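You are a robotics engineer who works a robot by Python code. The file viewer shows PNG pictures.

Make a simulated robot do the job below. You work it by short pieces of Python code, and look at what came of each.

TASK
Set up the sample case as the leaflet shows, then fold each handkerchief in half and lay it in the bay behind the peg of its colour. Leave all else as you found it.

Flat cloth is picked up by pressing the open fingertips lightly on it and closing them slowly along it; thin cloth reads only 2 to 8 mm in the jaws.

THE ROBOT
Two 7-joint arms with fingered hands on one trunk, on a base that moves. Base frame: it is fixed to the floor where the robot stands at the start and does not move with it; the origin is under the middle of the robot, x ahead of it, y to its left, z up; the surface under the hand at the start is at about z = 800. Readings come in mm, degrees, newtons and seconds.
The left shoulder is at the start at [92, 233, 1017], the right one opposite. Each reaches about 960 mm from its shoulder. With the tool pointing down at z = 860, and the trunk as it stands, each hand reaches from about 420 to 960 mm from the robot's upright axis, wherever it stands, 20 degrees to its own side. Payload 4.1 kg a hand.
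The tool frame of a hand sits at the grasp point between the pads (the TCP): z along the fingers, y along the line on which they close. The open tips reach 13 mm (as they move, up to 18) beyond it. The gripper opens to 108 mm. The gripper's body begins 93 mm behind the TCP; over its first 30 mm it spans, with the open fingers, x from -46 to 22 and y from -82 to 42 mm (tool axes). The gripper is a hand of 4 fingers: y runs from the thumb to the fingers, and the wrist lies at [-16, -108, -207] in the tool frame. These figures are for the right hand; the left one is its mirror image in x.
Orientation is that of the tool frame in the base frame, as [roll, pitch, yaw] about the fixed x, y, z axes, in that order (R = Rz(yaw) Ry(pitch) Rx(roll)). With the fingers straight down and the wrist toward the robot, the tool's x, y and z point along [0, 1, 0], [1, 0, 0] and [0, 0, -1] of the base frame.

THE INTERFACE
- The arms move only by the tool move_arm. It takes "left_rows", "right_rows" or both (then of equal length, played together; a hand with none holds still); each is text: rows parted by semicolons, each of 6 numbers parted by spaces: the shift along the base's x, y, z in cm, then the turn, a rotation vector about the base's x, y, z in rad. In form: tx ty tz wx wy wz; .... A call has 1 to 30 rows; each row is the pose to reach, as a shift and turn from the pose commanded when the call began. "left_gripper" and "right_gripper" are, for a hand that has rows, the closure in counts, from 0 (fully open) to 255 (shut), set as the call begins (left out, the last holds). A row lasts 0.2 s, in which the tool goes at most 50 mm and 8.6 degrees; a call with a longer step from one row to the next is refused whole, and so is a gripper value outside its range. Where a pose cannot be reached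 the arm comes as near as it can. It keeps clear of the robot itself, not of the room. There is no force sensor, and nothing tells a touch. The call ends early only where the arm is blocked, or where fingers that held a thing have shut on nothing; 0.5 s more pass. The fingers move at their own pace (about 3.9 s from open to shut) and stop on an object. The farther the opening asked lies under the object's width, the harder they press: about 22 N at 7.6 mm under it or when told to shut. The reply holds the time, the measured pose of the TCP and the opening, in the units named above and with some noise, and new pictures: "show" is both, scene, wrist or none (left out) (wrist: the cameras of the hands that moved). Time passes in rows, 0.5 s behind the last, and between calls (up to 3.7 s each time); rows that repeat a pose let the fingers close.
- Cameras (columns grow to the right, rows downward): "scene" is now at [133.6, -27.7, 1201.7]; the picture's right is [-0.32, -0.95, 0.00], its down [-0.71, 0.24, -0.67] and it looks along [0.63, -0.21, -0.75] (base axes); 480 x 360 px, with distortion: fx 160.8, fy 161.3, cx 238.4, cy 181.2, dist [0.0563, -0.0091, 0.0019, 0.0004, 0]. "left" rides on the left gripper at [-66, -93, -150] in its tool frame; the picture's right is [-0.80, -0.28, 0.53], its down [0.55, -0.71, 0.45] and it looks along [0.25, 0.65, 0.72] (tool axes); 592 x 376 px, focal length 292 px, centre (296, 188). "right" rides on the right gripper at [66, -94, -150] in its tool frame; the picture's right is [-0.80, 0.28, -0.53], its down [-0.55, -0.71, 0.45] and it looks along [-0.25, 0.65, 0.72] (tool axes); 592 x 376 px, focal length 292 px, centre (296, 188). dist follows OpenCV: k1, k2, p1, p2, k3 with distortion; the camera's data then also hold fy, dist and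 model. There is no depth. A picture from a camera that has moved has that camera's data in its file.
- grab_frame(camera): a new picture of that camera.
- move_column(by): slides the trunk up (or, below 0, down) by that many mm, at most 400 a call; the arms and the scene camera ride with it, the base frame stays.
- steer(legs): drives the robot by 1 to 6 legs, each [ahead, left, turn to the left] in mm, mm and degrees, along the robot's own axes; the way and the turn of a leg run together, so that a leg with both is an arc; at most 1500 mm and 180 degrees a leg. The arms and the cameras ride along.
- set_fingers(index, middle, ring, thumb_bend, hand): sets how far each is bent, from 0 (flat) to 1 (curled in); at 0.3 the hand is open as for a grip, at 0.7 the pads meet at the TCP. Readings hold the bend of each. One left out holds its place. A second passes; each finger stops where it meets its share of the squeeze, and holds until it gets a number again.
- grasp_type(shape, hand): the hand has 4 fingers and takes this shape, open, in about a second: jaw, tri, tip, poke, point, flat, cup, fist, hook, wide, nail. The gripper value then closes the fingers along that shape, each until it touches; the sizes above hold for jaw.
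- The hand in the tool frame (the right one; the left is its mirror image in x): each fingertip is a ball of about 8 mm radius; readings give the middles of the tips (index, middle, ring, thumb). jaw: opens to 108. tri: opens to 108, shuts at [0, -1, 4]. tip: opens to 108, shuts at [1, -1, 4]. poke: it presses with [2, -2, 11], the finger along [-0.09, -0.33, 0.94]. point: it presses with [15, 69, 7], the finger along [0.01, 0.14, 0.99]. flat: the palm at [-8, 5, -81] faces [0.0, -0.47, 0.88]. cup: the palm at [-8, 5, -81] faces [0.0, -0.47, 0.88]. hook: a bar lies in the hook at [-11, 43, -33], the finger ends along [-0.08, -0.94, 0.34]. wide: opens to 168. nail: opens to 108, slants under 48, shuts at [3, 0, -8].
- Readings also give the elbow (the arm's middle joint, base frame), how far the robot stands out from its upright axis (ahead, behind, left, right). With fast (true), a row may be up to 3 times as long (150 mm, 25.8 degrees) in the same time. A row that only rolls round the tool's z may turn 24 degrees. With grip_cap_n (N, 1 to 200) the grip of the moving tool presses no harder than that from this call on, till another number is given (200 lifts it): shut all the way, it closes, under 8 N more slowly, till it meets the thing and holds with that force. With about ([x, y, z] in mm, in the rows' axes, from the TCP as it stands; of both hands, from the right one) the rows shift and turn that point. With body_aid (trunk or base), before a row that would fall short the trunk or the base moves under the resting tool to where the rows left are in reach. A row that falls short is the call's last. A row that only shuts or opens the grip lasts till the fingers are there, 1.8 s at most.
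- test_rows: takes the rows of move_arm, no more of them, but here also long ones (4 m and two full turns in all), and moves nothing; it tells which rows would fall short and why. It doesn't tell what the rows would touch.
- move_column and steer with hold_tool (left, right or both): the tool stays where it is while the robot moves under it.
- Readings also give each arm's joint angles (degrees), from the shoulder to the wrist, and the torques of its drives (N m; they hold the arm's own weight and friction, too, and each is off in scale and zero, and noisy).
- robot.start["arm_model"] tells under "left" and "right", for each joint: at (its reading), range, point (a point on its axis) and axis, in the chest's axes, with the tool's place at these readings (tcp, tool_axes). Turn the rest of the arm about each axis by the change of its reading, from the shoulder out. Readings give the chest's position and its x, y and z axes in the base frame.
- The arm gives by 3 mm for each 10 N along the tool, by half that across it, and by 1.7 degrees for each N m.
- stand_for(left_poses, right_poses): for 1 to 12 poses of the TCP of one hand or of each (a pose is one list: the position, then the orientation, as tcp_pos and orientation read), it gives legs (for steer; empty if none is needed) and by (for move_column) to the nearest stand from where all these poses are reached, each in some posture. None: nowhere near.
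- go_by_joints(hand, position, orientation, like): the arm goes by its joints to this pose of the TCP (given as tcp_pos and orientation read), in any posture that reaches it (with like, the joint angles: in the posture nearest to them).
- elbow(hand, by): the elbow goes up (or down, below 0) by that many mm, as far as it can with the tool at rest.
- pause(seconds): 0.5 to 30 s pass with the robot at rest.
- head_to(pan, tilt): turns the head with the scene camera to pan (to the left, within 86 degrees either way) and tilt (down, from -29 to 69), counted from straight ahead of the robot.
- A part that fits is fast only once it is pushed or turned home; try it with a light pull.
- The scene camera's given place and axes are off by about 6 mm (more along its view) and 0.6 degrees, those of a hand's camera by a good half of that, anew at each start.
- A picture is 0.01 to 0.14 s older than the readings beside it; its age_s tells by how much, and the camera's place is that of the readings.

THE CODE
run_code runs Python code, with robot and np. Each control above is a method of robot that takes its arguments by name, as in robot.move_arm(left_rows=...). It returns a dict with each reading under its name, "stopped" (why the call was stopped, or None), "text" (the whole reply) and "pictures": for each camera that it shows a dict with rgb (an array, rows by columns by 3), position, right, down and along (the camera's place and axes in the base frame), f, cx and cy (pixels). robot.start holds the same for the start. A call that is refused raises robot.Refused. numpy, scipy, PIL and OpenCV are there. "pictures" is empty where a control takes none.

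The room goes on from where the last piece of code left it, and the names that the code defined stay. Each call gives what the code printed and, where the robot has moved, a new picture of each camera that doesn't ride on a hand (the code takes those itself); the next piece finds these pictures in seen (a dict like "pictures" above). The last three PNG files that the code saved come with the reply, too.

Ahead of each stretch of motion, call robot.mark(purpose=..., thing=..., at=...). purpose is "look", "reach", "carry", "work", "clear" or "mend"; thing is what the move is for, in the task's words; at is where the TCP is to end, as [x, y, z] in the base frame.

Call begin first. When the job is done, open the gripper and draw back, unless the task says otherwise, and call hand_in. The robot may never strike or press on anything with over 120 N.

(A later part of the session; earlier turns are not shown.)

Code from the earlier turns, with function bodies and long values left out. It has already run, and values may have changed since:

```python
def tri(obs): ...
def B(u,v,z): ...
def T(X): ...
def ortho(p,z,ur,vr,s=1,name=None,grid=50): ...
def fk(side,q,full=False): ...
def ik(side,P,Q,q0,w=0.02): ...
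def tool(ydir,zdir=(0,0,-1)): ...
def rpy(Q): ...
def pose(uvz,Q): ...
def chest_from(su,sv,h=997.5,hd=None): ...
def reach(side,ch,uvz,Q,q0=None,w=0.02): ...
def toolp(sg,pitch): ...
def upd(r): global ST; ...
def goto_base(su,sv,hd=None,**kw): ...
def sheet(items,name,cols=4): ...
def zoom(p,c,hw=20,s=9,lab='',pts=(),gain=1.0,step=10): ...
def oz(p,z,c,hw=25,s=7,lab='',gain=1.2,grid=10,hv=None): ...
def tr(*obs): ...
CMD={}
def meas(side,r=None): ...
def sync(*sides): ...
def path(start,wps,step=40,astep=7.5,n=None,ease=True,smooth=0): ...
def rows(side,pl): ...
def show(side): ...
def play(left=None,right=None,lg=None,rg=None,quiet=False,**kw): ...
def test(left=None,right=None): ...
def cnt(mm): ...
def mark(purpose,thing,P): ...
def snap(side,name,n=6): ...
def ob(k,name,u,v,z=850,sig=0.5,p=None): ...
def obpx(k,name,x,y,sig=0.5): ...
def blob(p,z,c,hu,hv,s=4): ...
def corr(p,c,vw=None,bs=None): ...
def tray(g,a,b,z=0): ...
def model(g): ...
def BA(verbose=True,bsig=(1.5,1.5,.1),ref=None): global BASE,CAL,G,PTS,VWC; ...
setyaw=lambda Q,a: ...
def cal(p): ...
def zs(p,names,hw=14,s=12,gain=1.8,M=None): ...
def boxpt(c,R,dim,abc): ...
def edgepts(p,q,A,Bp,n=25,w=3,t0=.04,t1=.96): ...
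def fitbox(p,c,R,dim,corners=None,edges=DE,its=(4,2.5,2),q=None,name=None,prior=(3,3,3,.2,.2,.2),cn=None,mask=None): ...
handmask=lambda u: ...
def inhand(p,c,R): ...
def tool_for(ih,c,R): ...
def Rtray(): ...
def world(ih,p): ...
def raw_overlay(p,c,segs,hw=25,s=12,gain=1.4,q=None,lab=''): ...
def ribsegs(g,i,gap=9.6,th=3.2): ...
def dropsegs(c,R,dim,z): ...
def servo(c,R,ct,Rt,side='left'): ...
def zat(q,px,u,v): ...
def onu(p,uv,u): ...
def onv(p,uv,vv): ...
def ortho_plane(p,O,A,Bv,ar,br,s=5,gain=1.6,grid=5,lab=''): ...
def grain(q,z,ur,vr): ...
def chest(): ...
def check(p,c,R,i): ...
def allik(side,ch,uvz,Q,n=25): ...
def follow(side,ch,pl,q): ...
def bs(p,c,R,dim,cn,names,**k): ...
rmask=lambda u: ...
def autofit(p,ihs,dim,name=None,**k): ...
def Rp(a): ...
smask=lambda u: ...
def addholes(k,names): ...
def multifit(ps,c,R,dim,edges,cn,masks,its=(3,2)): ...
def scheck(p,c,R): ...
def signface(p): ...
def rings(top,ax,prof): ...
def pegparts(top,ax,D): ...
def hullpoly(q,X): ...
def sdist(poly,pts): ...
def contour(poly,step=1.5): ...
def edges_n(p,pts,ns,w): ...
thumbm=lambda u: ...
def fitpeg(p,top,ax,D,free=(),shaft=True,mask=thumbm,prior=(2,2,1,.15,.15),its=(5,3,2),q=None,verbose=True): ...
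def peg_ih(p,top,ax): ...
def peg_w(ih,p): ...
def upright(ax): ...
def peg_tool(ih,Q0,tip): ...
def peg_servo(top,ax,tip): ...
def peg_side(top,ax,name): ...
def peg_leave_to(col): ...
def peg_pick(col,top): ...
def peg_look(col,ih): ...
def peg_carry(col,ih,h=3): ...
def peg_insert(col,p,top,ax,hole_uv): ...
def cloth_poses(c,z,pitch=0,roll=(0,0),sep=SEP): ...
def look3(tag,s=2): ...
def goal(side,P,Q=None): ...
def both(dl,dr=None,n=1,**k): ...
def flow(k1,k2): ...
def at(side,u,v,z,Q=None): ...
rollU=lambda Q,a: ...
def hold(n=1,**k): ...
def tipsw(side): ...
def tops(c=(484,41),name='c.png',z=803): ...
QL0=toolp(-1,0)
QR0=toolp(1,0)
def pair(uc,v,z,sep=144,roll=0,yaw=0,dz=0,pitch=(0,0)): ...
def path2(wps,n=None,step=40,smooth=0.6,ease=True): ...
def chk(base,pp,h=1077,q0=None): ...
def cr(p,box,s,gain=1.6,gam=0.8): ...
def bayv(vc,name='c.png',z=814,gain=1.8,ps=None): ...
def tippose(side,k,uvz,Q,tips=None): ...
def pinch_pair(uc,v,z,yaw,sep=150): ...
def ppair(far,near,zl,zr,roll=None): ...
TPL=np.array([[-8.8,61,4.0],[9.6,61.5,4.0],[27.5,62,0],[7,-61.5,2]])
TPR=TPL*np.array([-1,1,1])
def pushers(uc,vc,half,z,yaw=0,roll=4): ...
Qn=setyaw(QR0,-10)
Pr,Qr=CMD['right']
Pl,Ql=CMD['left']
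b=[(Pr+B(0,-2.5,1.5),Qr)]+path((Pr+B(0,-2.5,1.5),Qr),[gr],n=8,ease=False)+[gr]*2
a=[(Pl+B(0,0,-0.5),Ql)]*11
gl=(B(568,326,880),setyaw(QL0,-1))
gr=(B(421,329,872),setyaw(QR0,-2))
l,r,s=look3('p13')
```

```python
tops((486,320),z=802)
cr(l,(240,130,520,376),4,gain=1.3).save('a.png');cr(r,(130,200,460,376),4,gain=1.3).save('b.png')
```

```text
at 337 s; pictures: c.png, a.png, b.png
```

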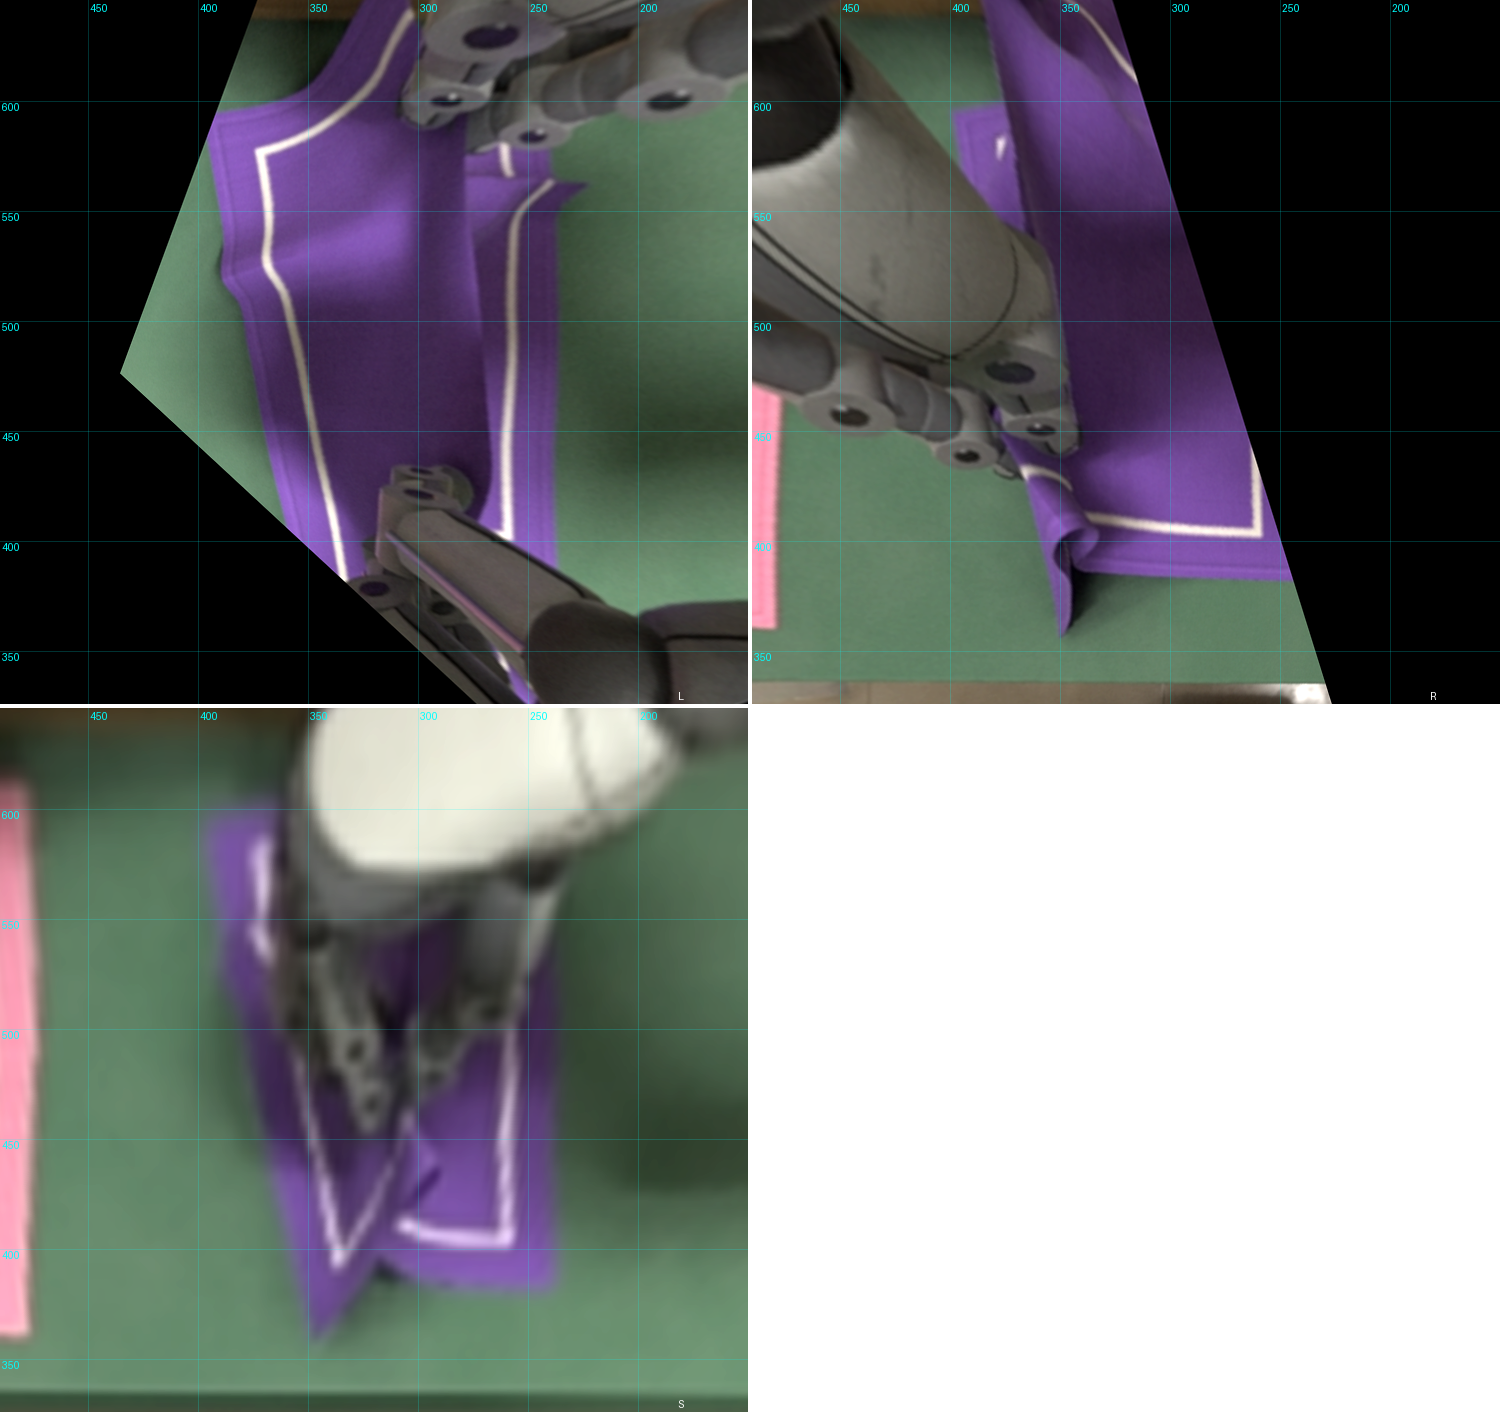

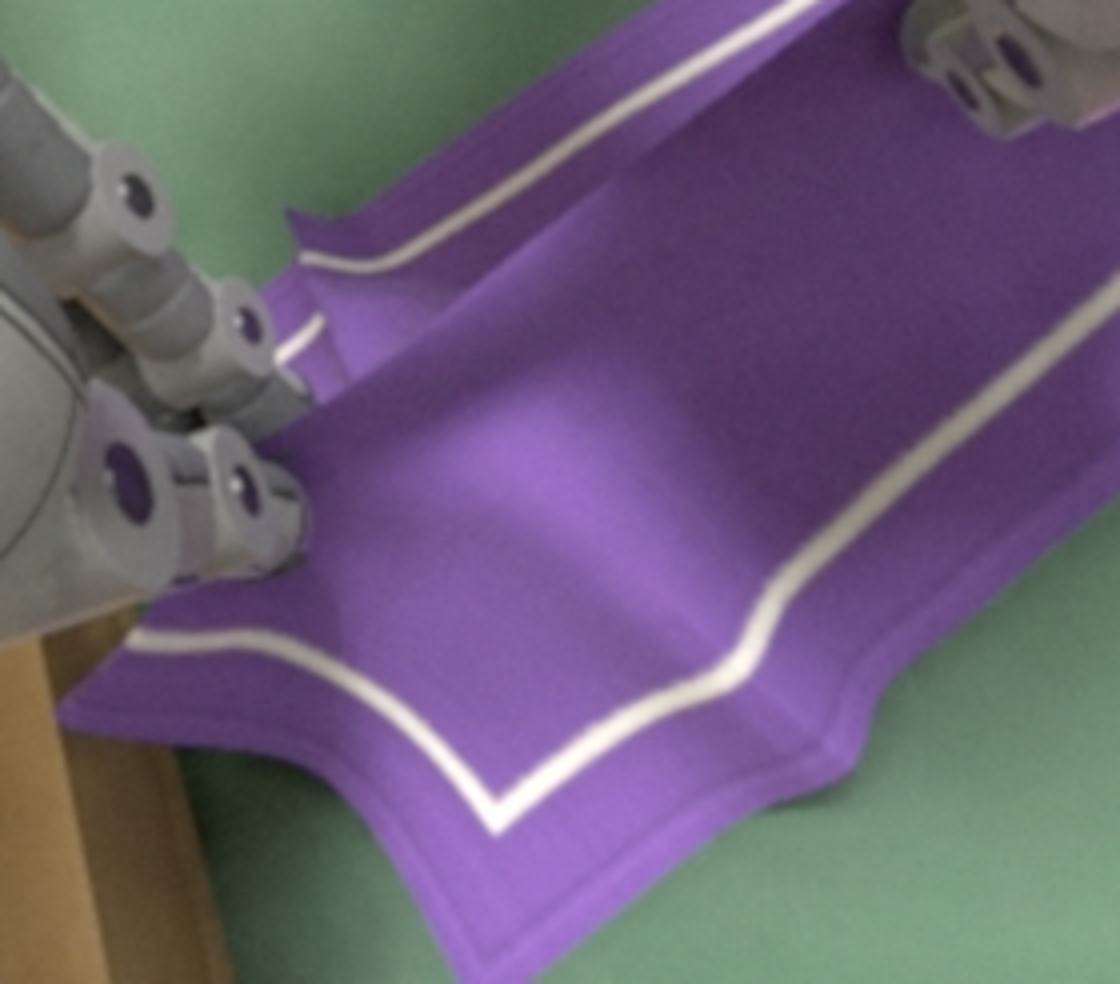

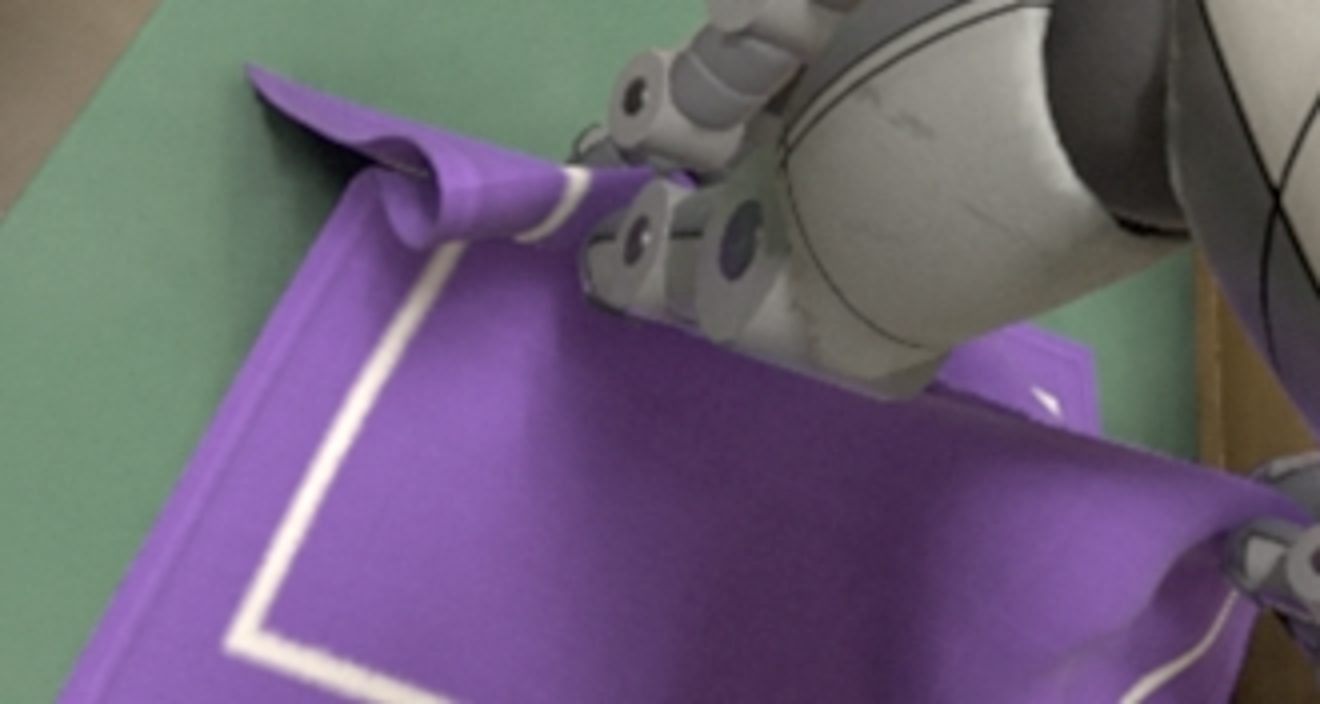

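```python
gl=(B(568,320,832),setyaw(QL0,-1)); gr=(B(421,303,830),setyaw(QR0,-2))
mark('mend','purple handkerchief',gr[0])
r_=play(left=path(CMD['left'],[gl],n=5),right=path(CMD['right'],[gr],n=5))
a=path(CMD['left'],[(gl[0]+B(0,0,6),gl[1]),(gl[0]+B(0,0,36),gl[1])],n=7,ease=False);b=path(CMD['right'],[(gr[0]+B(0,0,6),gr[1]),(gr[0]+B(0,0,36),gr[1])],n=7,ease=False)
r_=play(left=[CMD['left']]*2+a,right=[CMD['right']]*2+b,lg=cnt(60),rg=cnt(60))
l,r,s=look3('p14');tops((486,320),z=802)
```

```text
left uvz [567.6 319.5 831.2] err [-0.4 -0.5 -0.8] rot [ 0.1  0.1 -0. ] open 0.0 q [59.4, 23.4, -44.1, 100.5, 76.0, -79.8, -16.6]
right uvz [422.4 304.7 829.1] err [ 1.4  1.7 -0.9] rot [-0.  -0.3  0.1] open 0.0 q [50.7, 57.7, -50.5, 139.0, 80.7, -64.6, -3.0]
["left joints allow a turn about the tool's z of: [160.0, -80.0]", "right joints allow a turn about the tool's z of: [20.0, -100.0]"]
left uvz [568.6 319.9 867.4] err [ 0.6 -0.1 -0.6] rot [ 0.1  0.1 -0.1] open 59.5 q [62.4, 24.0, -42.2, 101.1, 78.5, -82.0, -14.8]
right uvz [420.9 304.3 864.6] err [-0.1  1.3 -1.4] rot [-0.1 -0.2  0.1] open 59.8 q [54.3, 59.0, -47.6, 139.9, 85.9, -66.0, -1.1]
["left joints allow a turn about the tool's z of: [160.0, -80.0]", "right joints allow a turn about the tool's z of: [10.0, -100.0]"]
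at 342 s; pictures: scene, a.png, b.png, c.png
```

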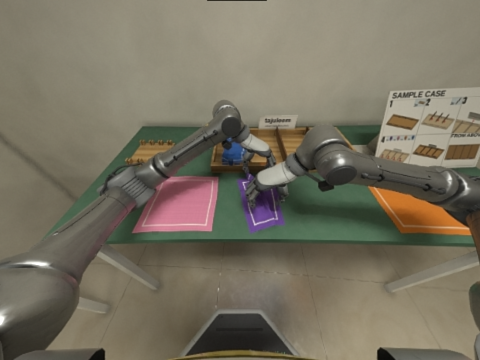

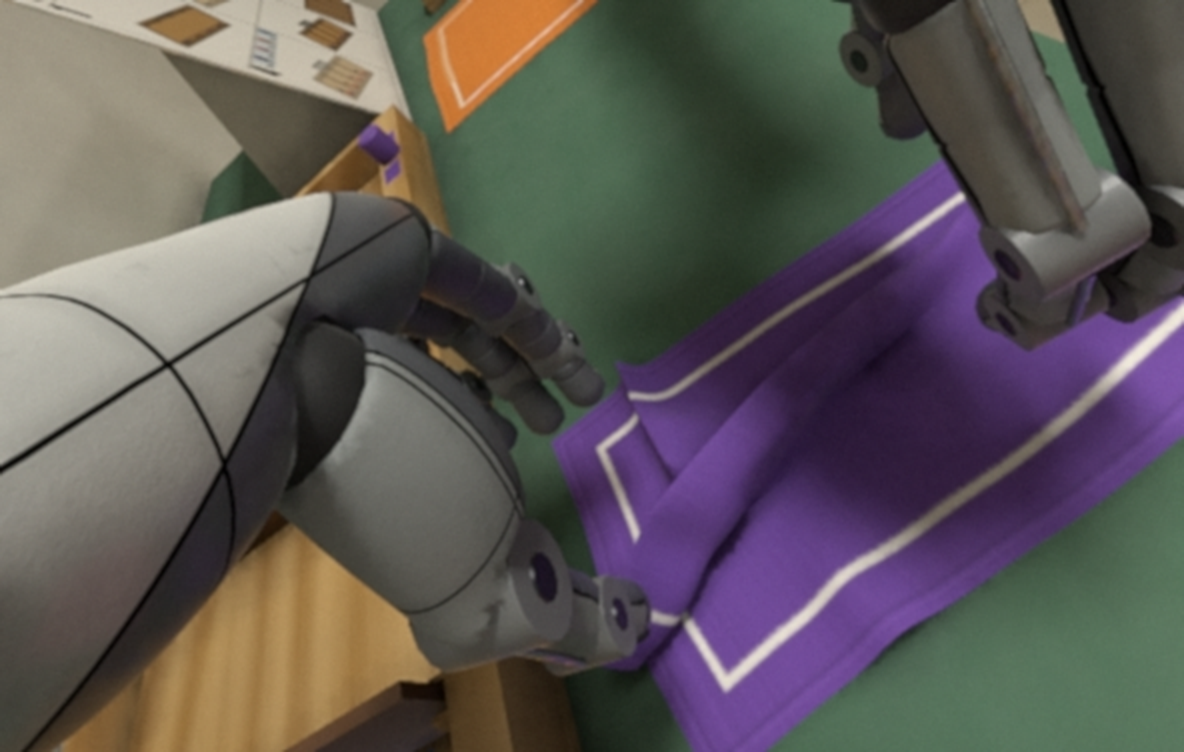

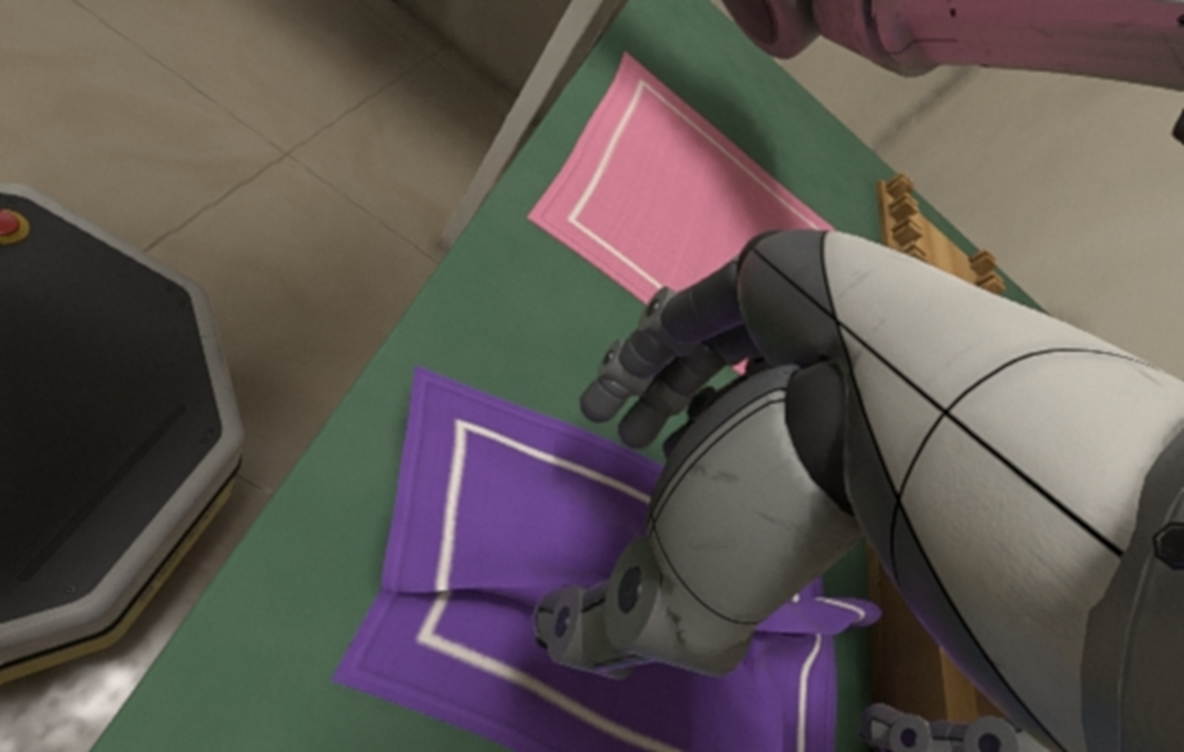

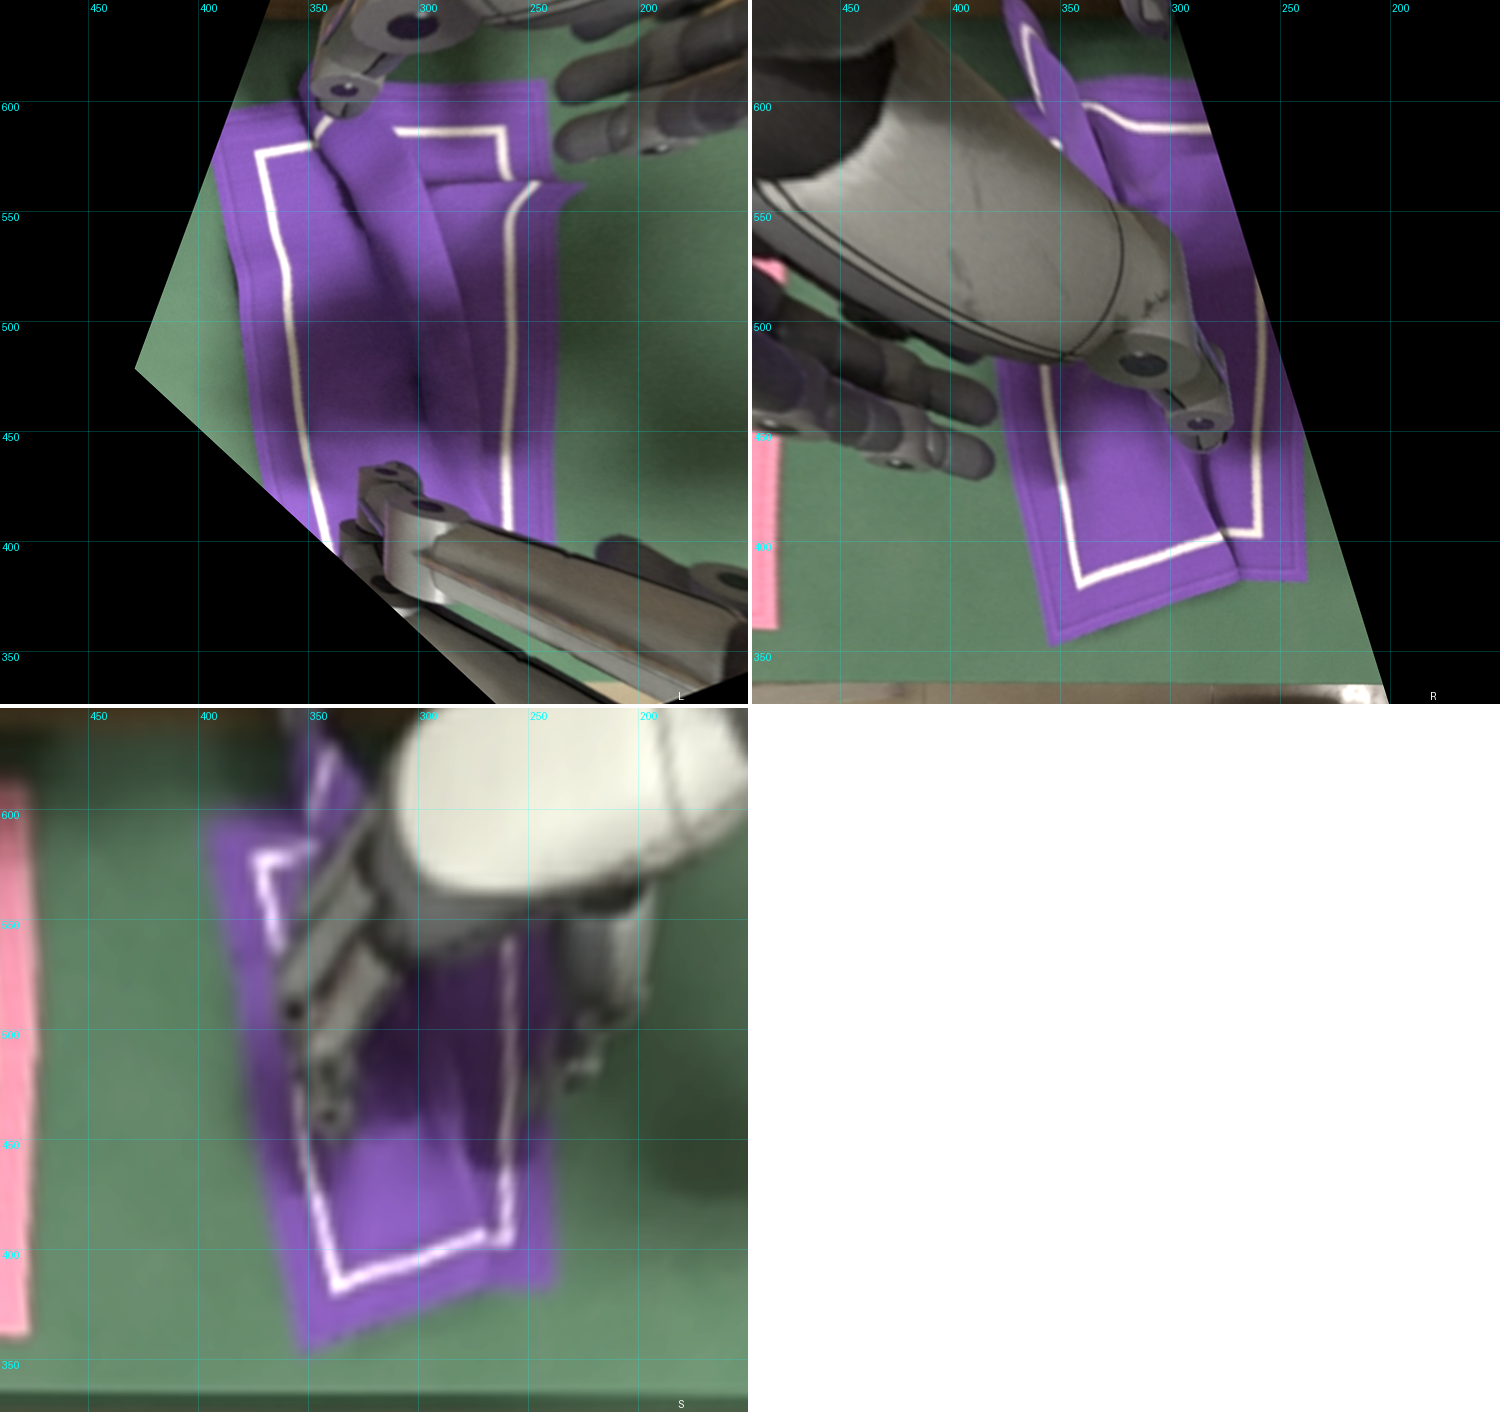

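```python
def push2(pl,pr,z,yawl=0,yawr=0,roll=4):
    zz=z if np.ndim(z) else (z,z)
    return (tippose('left',0,(*pl,zz[0]),setyaw(rollU(QL0,roll),yawl),TPL),tippose('right',0,(*pr,zz[1]),setyaw(rollU(QR0,-roll),yawr),TPR))
h0=push2((470,358),(436,249),852);h=push2((438,353),(436,249),822);g=push2((436,352),(436,249),806.8)
a,b=path2([h0,h,g],n=9,smooth=.3)
e=push2((441,412),(440,188),806.8,yawl=-6,yawr=4)
a2=path(a[-1],[e[0]],n=9,ease=False);b2=path(b[-1],[e[1]],n=9,ease=False)
test(a+a2,b+b2)
mark('mend','purple handkerchief',g[0][0])
r_=play(left=a,right=b,lg=0,rg=0);print(tipsw('left'),tipsw('right'))
mark('mend','purple handkerchief',e[0][0])
r_=play(left=a2,right=b2);print(tipsw('left'),tipsw('right'))
l,r,s=look3('p15');tops((486,310),z=802)
```

```text
every row is in reach
left fingertips at the last pose, as now bent (base frame): [[570.0, 248.0, 808.0], [587.0, 239.0, 808.0], [603.0, 230.0, 812.0], [616.0, 309.0, 815.0]]
right fingertips at the last pose, as now bent (base frame): [[473.0, -3.0, 807.0], [490.0, -9.0, 807.0], [507.0, -14.0, 811.0], [462.0, -79.0, 813.0]]
left uvz [444.7 412.9 816.5] err [-0.1  0.3  1.5] rot [-0.4 -0.4  0.1] open 107.6 q [46.6, 36.4, -42.8, 130.6, 72.8, -84.7, -3.6]
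right uvz [444.9 190.7 817. ] err [0.1 2.3 2. ] rot [ 0.4 -0.3 -0.1] open 102.9 q [45.3, 70.7, -44.5, 133.3, 95.1, -64.6, -24.2]
["left joints allow a turn about the tool's z of: [190.0, -140.0]", "right joints allow a turn about the tool's z of: [30.0, -180.0]"]
[[435.8 352.1 808.7]
 [454.8 352.5 809. ]
 [472.4 351.3 813. ]
 [451.2 474.1 818.9]] [[436.1 252.2 809.2]
 [453.6 251.6 809.8]
 [473.5 251.8 812.3]
 [452.2 129.5 818.3]]
left uvz [455.5 470.6 816.2] err [-0.6 -0.7  1.2] rot [-0.8 -0.3 -0.2] open 105.4 q [43.9, 43.1, -37.1, 129.2, 82.8, -84.6, -16.8]
right uvz [453.4 132.3 816.5] err [0.4 4.1 1.5] rot [ 1.  -0.2  0.2] open 103.5 q [43.0, 76.8, -42.0, 127.5, 106.0, -65.5, -40.9]
["left joints allow a turn about the tool's z of: [190.0, -150.0]", "right joints allow a turn about the tool's z of: [50.0, -170.0]"]
[[440.  411.1 808.8]
 [459.  409.4 809.1]
 [476.3 406.4 813.1]
 [468.8 530.7 818.2]] [[440.1 192.5 809.8]
 [457.7 195.2 809.1]
 [477.4 195.4 812.4]
 [465.3  71.7 817.1]]
at 346 s; pictures: scene, a.png, b.png, c.png
```

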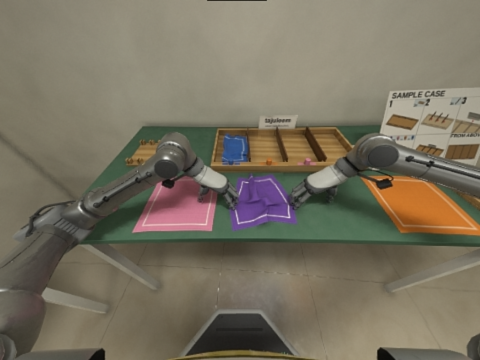

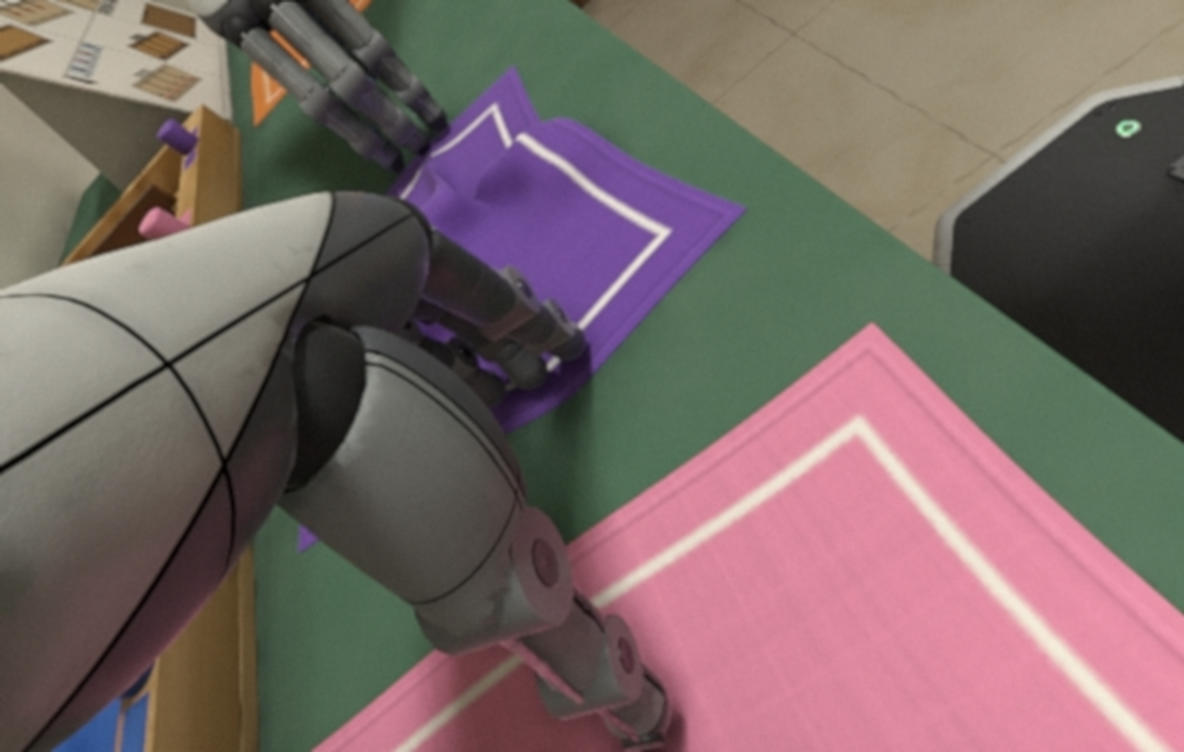

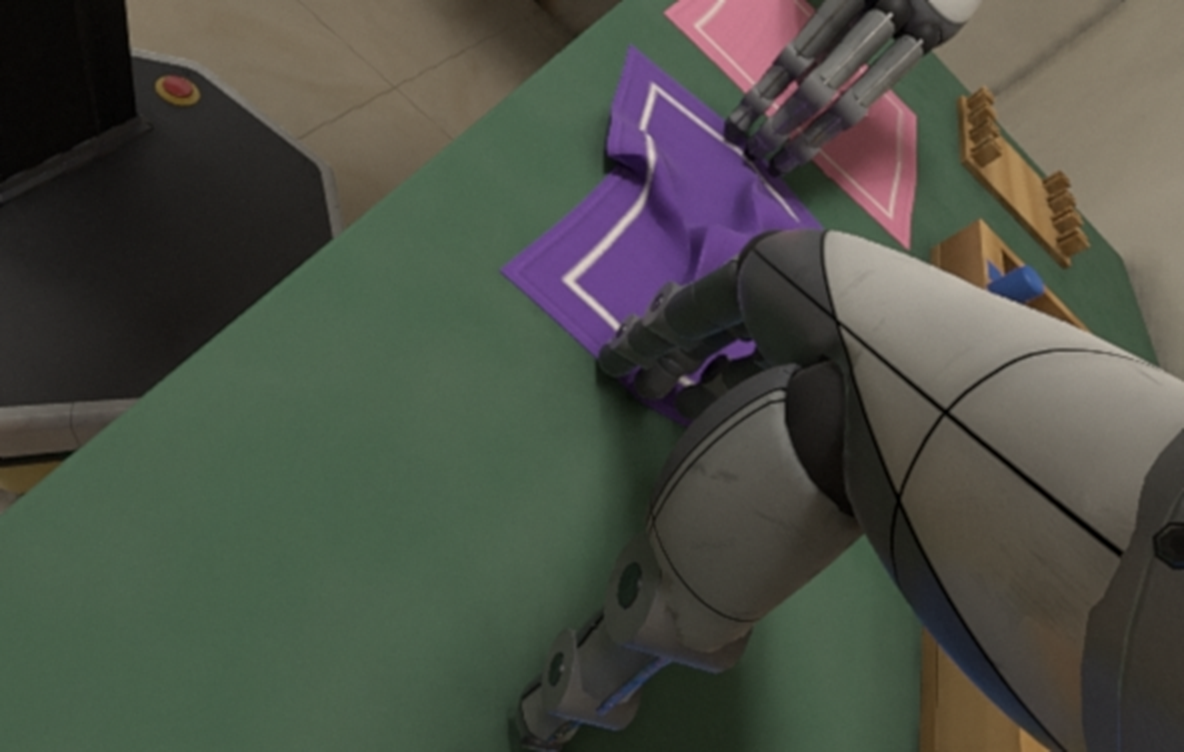

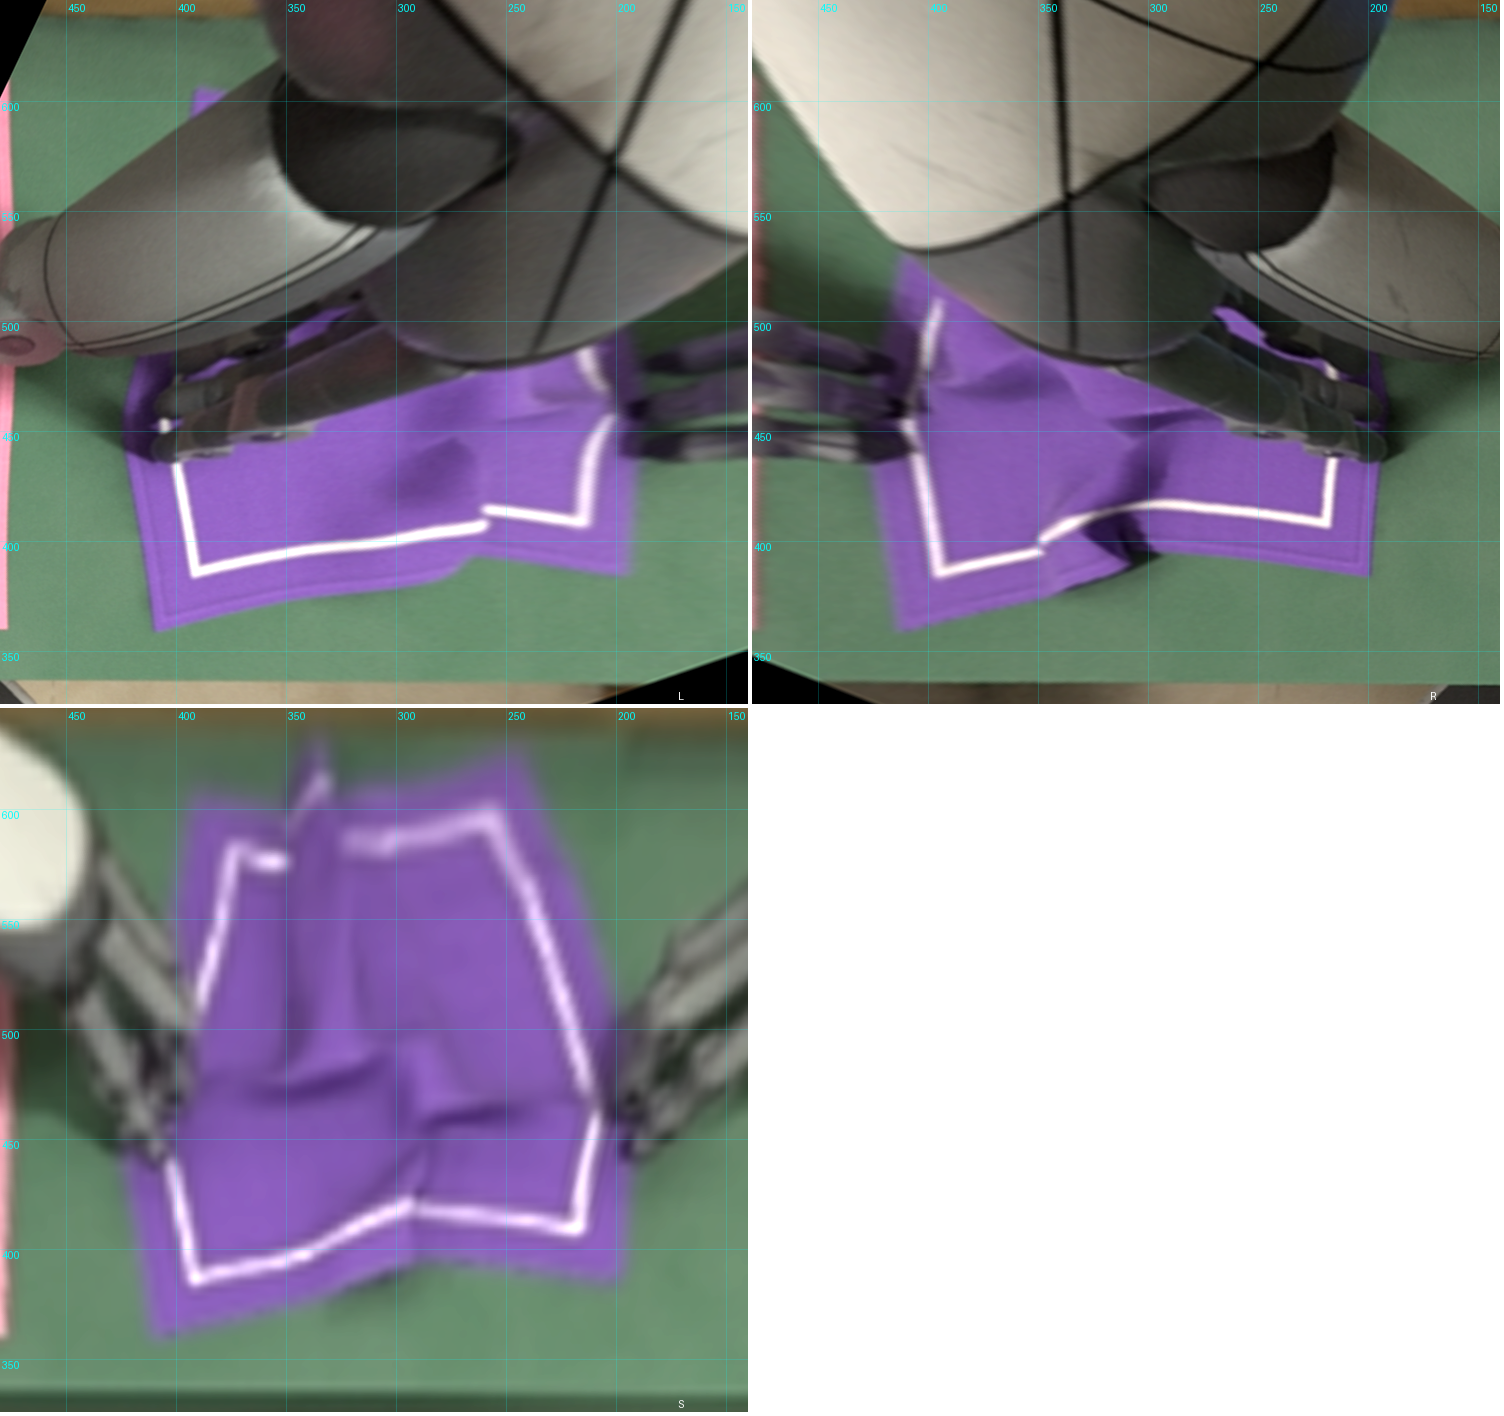

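```python
up=tuple((CMD[s_][0]+B(0,0,14),CMD[s_][1]) for s_ in('left','right'))
h=push2((563,376),(572,246),824,yawl=-5,yawr=8);g=push2((564,376),(574,247),806.8,yawl=-5,yawr=8)
a,b=path2([up,h,g],n=8,smooth=.15)
e=push2((562,410),(560,198),806.8,yawl=0,yawr=0)
a2=path(a[-1],[e[0]],n=8,ease=False);b2=path(b[-1],[e[1]],n=8,ease=False)
test(a+a2,b+b2)
mark('mend','purple handkerchief',g[0][0])
r_=play(left=a,right=b);print(tipsw('left'),tipsw('right'))
mark('mend','purple handkerchief',e[0][0])
r_=play(left=a2,right=b2);print(tipsw('left'),tipsw('right'))
l,r,s=look3('p16');tops((486,310),z=802)
```

```text
every row is in reach
left fingertips at the last pose, as now bent (base frame): [[672.0, 182.0, 806.0], [690.0, 175.0, 806.0], [706.0, 167.0, 810.0], [730.0, 289.0, 816.0]]
right fingertips at the last pose, as now bent (base frame): [[594.0, -15.0, 806.0], [612.0, -19.0, 805.0], [629.0, -27.0, 808.0], [566.0, -134.0, 816.0]]
left uvz [578.  435.6 816.5] err [-0.  -0.   1.5] rot [-0.4 -0.2 -0.1] open 105.1 q [55.2, 34.4, -40.3, 103.2, 83.6, -84.2, -28.3]
right uvz [591.3 190.8 816.8] err [0.2 2.5 1.8] rot [ 0.4 -0.   0.1] open 102.9 q [57.6, 55.3, -47.1, 99.9, 103.1, -77.5, -47.9]
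["left joints allow a turn about the tool's z of: [160.0, -110.0]", "right joints allow a turn about the tool's z of: [190.0, -140.0]"]
[[563.7 375.9 808.7]
 [582.6 374.5 808.9]
 [600.  371.8 812.9]
 [590.1 495.9 818.9]] [[573.9 249.9 809.4]
 [592.7 252.1 809.3]
 [610.9 255.3 812. ]
 [607.3 131.2 818.1]]
left uvz [571.3 469.6 816.5] err [ 0.5 -0.9  1.5] rot [-0.9 -0.1  0.1] open 105.7 q [51.7, 38.7, -38.1, 107.7, 82.9, -83.2, -24.5]
right uvz [569.9 141.9 816.5] err [1.1 4.4 1.5] rot [ 0.7 -0.3  0. ] open 102.6 q [52.7, 63.7, -45.3, 106.1, 103.4, -72.4, -43.4]
["left joints allow a turn about the tool's z of: [160.0, -100.0]", "right joints allow a turn about the tool's z of: [180.0, -150.0]"]
[[562.5 408.8 809.3]
 [581.  407.8 809.1]
 [599.1 408.1 813.4]
 [577.9 530.8 818.3]] [[561.  203.6 809.8]
 [579.4 201.2 809.3]
 [598.4 203.  812.1]
 [577.3  80.6 817.5]]
at 350 s; pictures: scene, a.png, b.png, c.png
```

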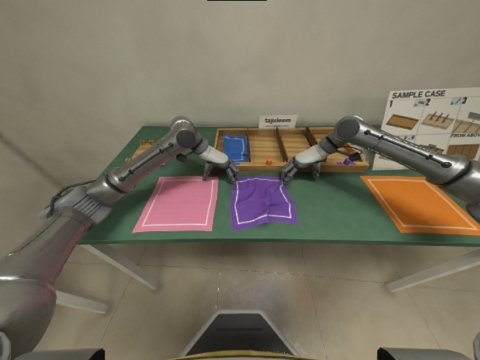

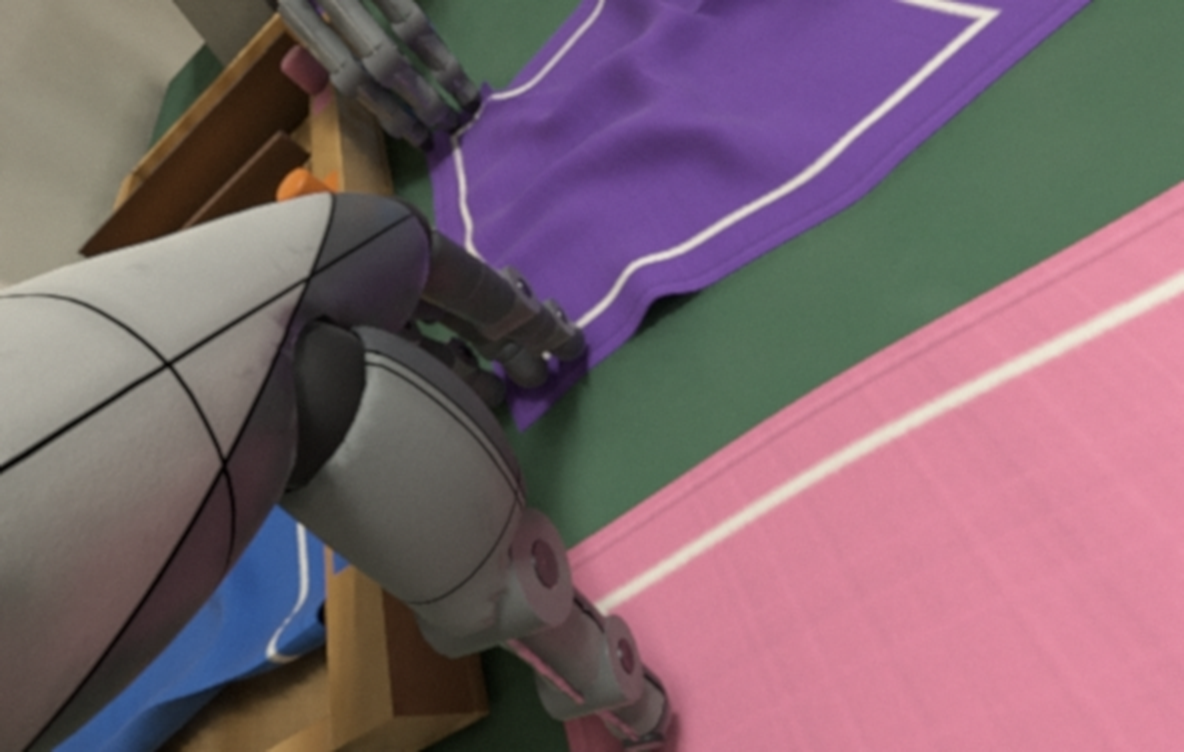

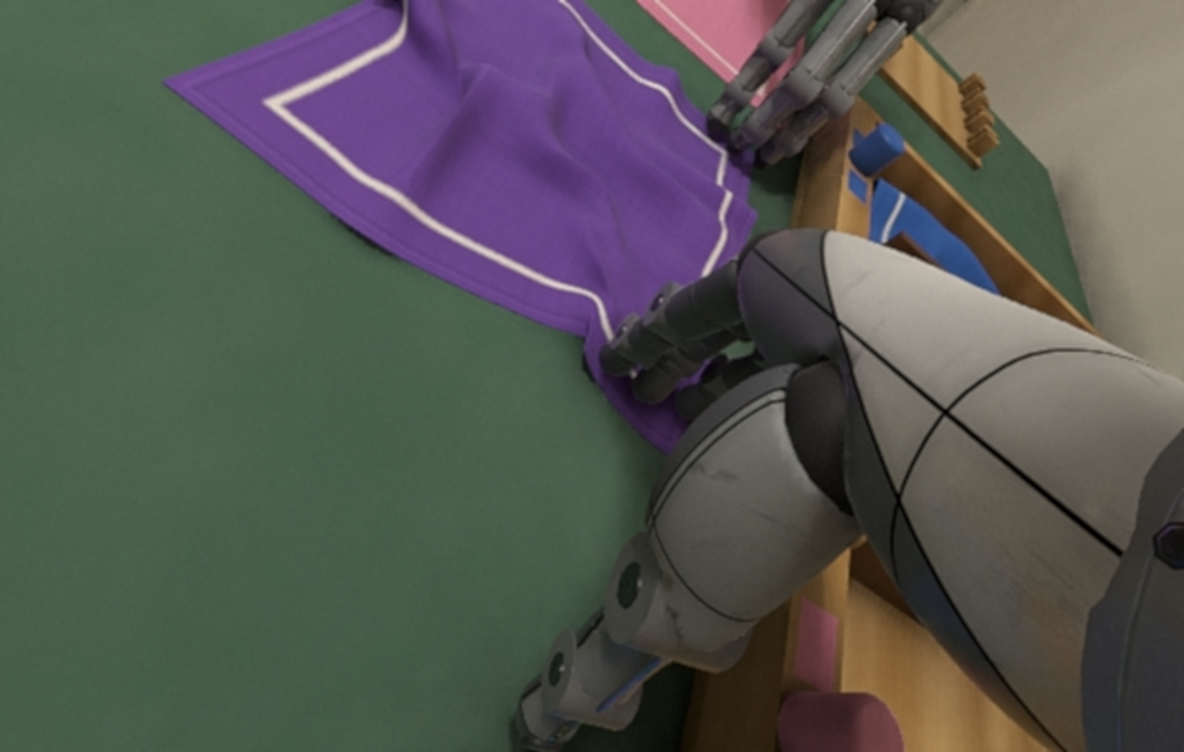

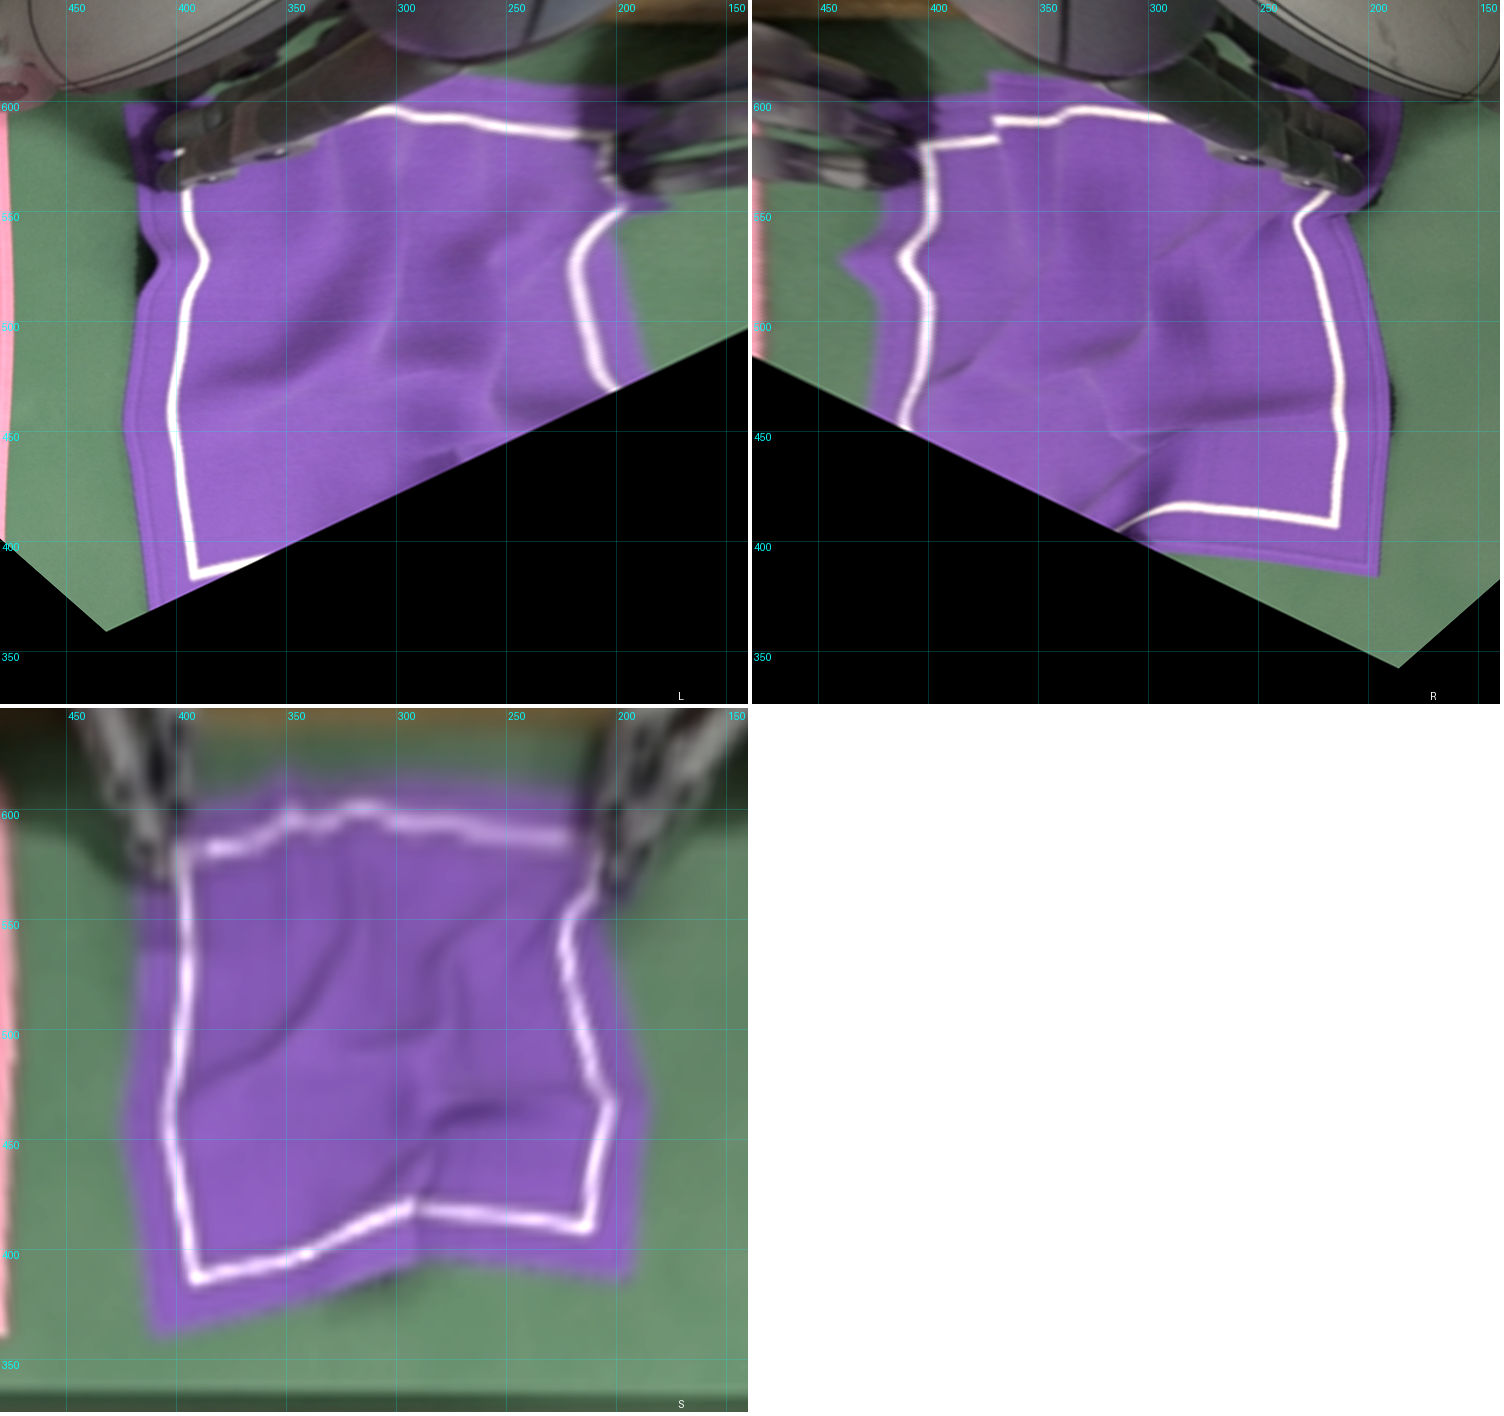

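```python
up=tuple((CMD[s_][0]+B(0,0,16),CMD[s_][1]) for s_ in('left','right'))
h=pushers(560,302,43,826,roll=2.5);g=pushers(560,302,43,806.8,roll=2.5)
a,b=path2([up,h,g],n=7,smooth=.15)
e=pushers(560,302,23,806.8,roll=2.5)
a2=path(a[-1],[e[0]],n=4,ease=False);b2=path(b[-1],[e[1]],n=4,ease=False)
test(a+a2,b+b2)
```

```text
every row is in reach
left fingertips at the last pose, as now bent (base frame): [[631.0, 106.0, 806.0], [648.0, 99.0, 806.0], [665.0, 92.0, 810.0], [690.0, 214.0, 813.0]]
right fingertips at the last pose, as now bent (base frame): [[615.0, 65.0, 806.0], [632.0, 57.0, 805.0], [650.0, 52.0, 808.0], [586.0, -55.0, 813.0]]
at 350 s; pictures: scene
```

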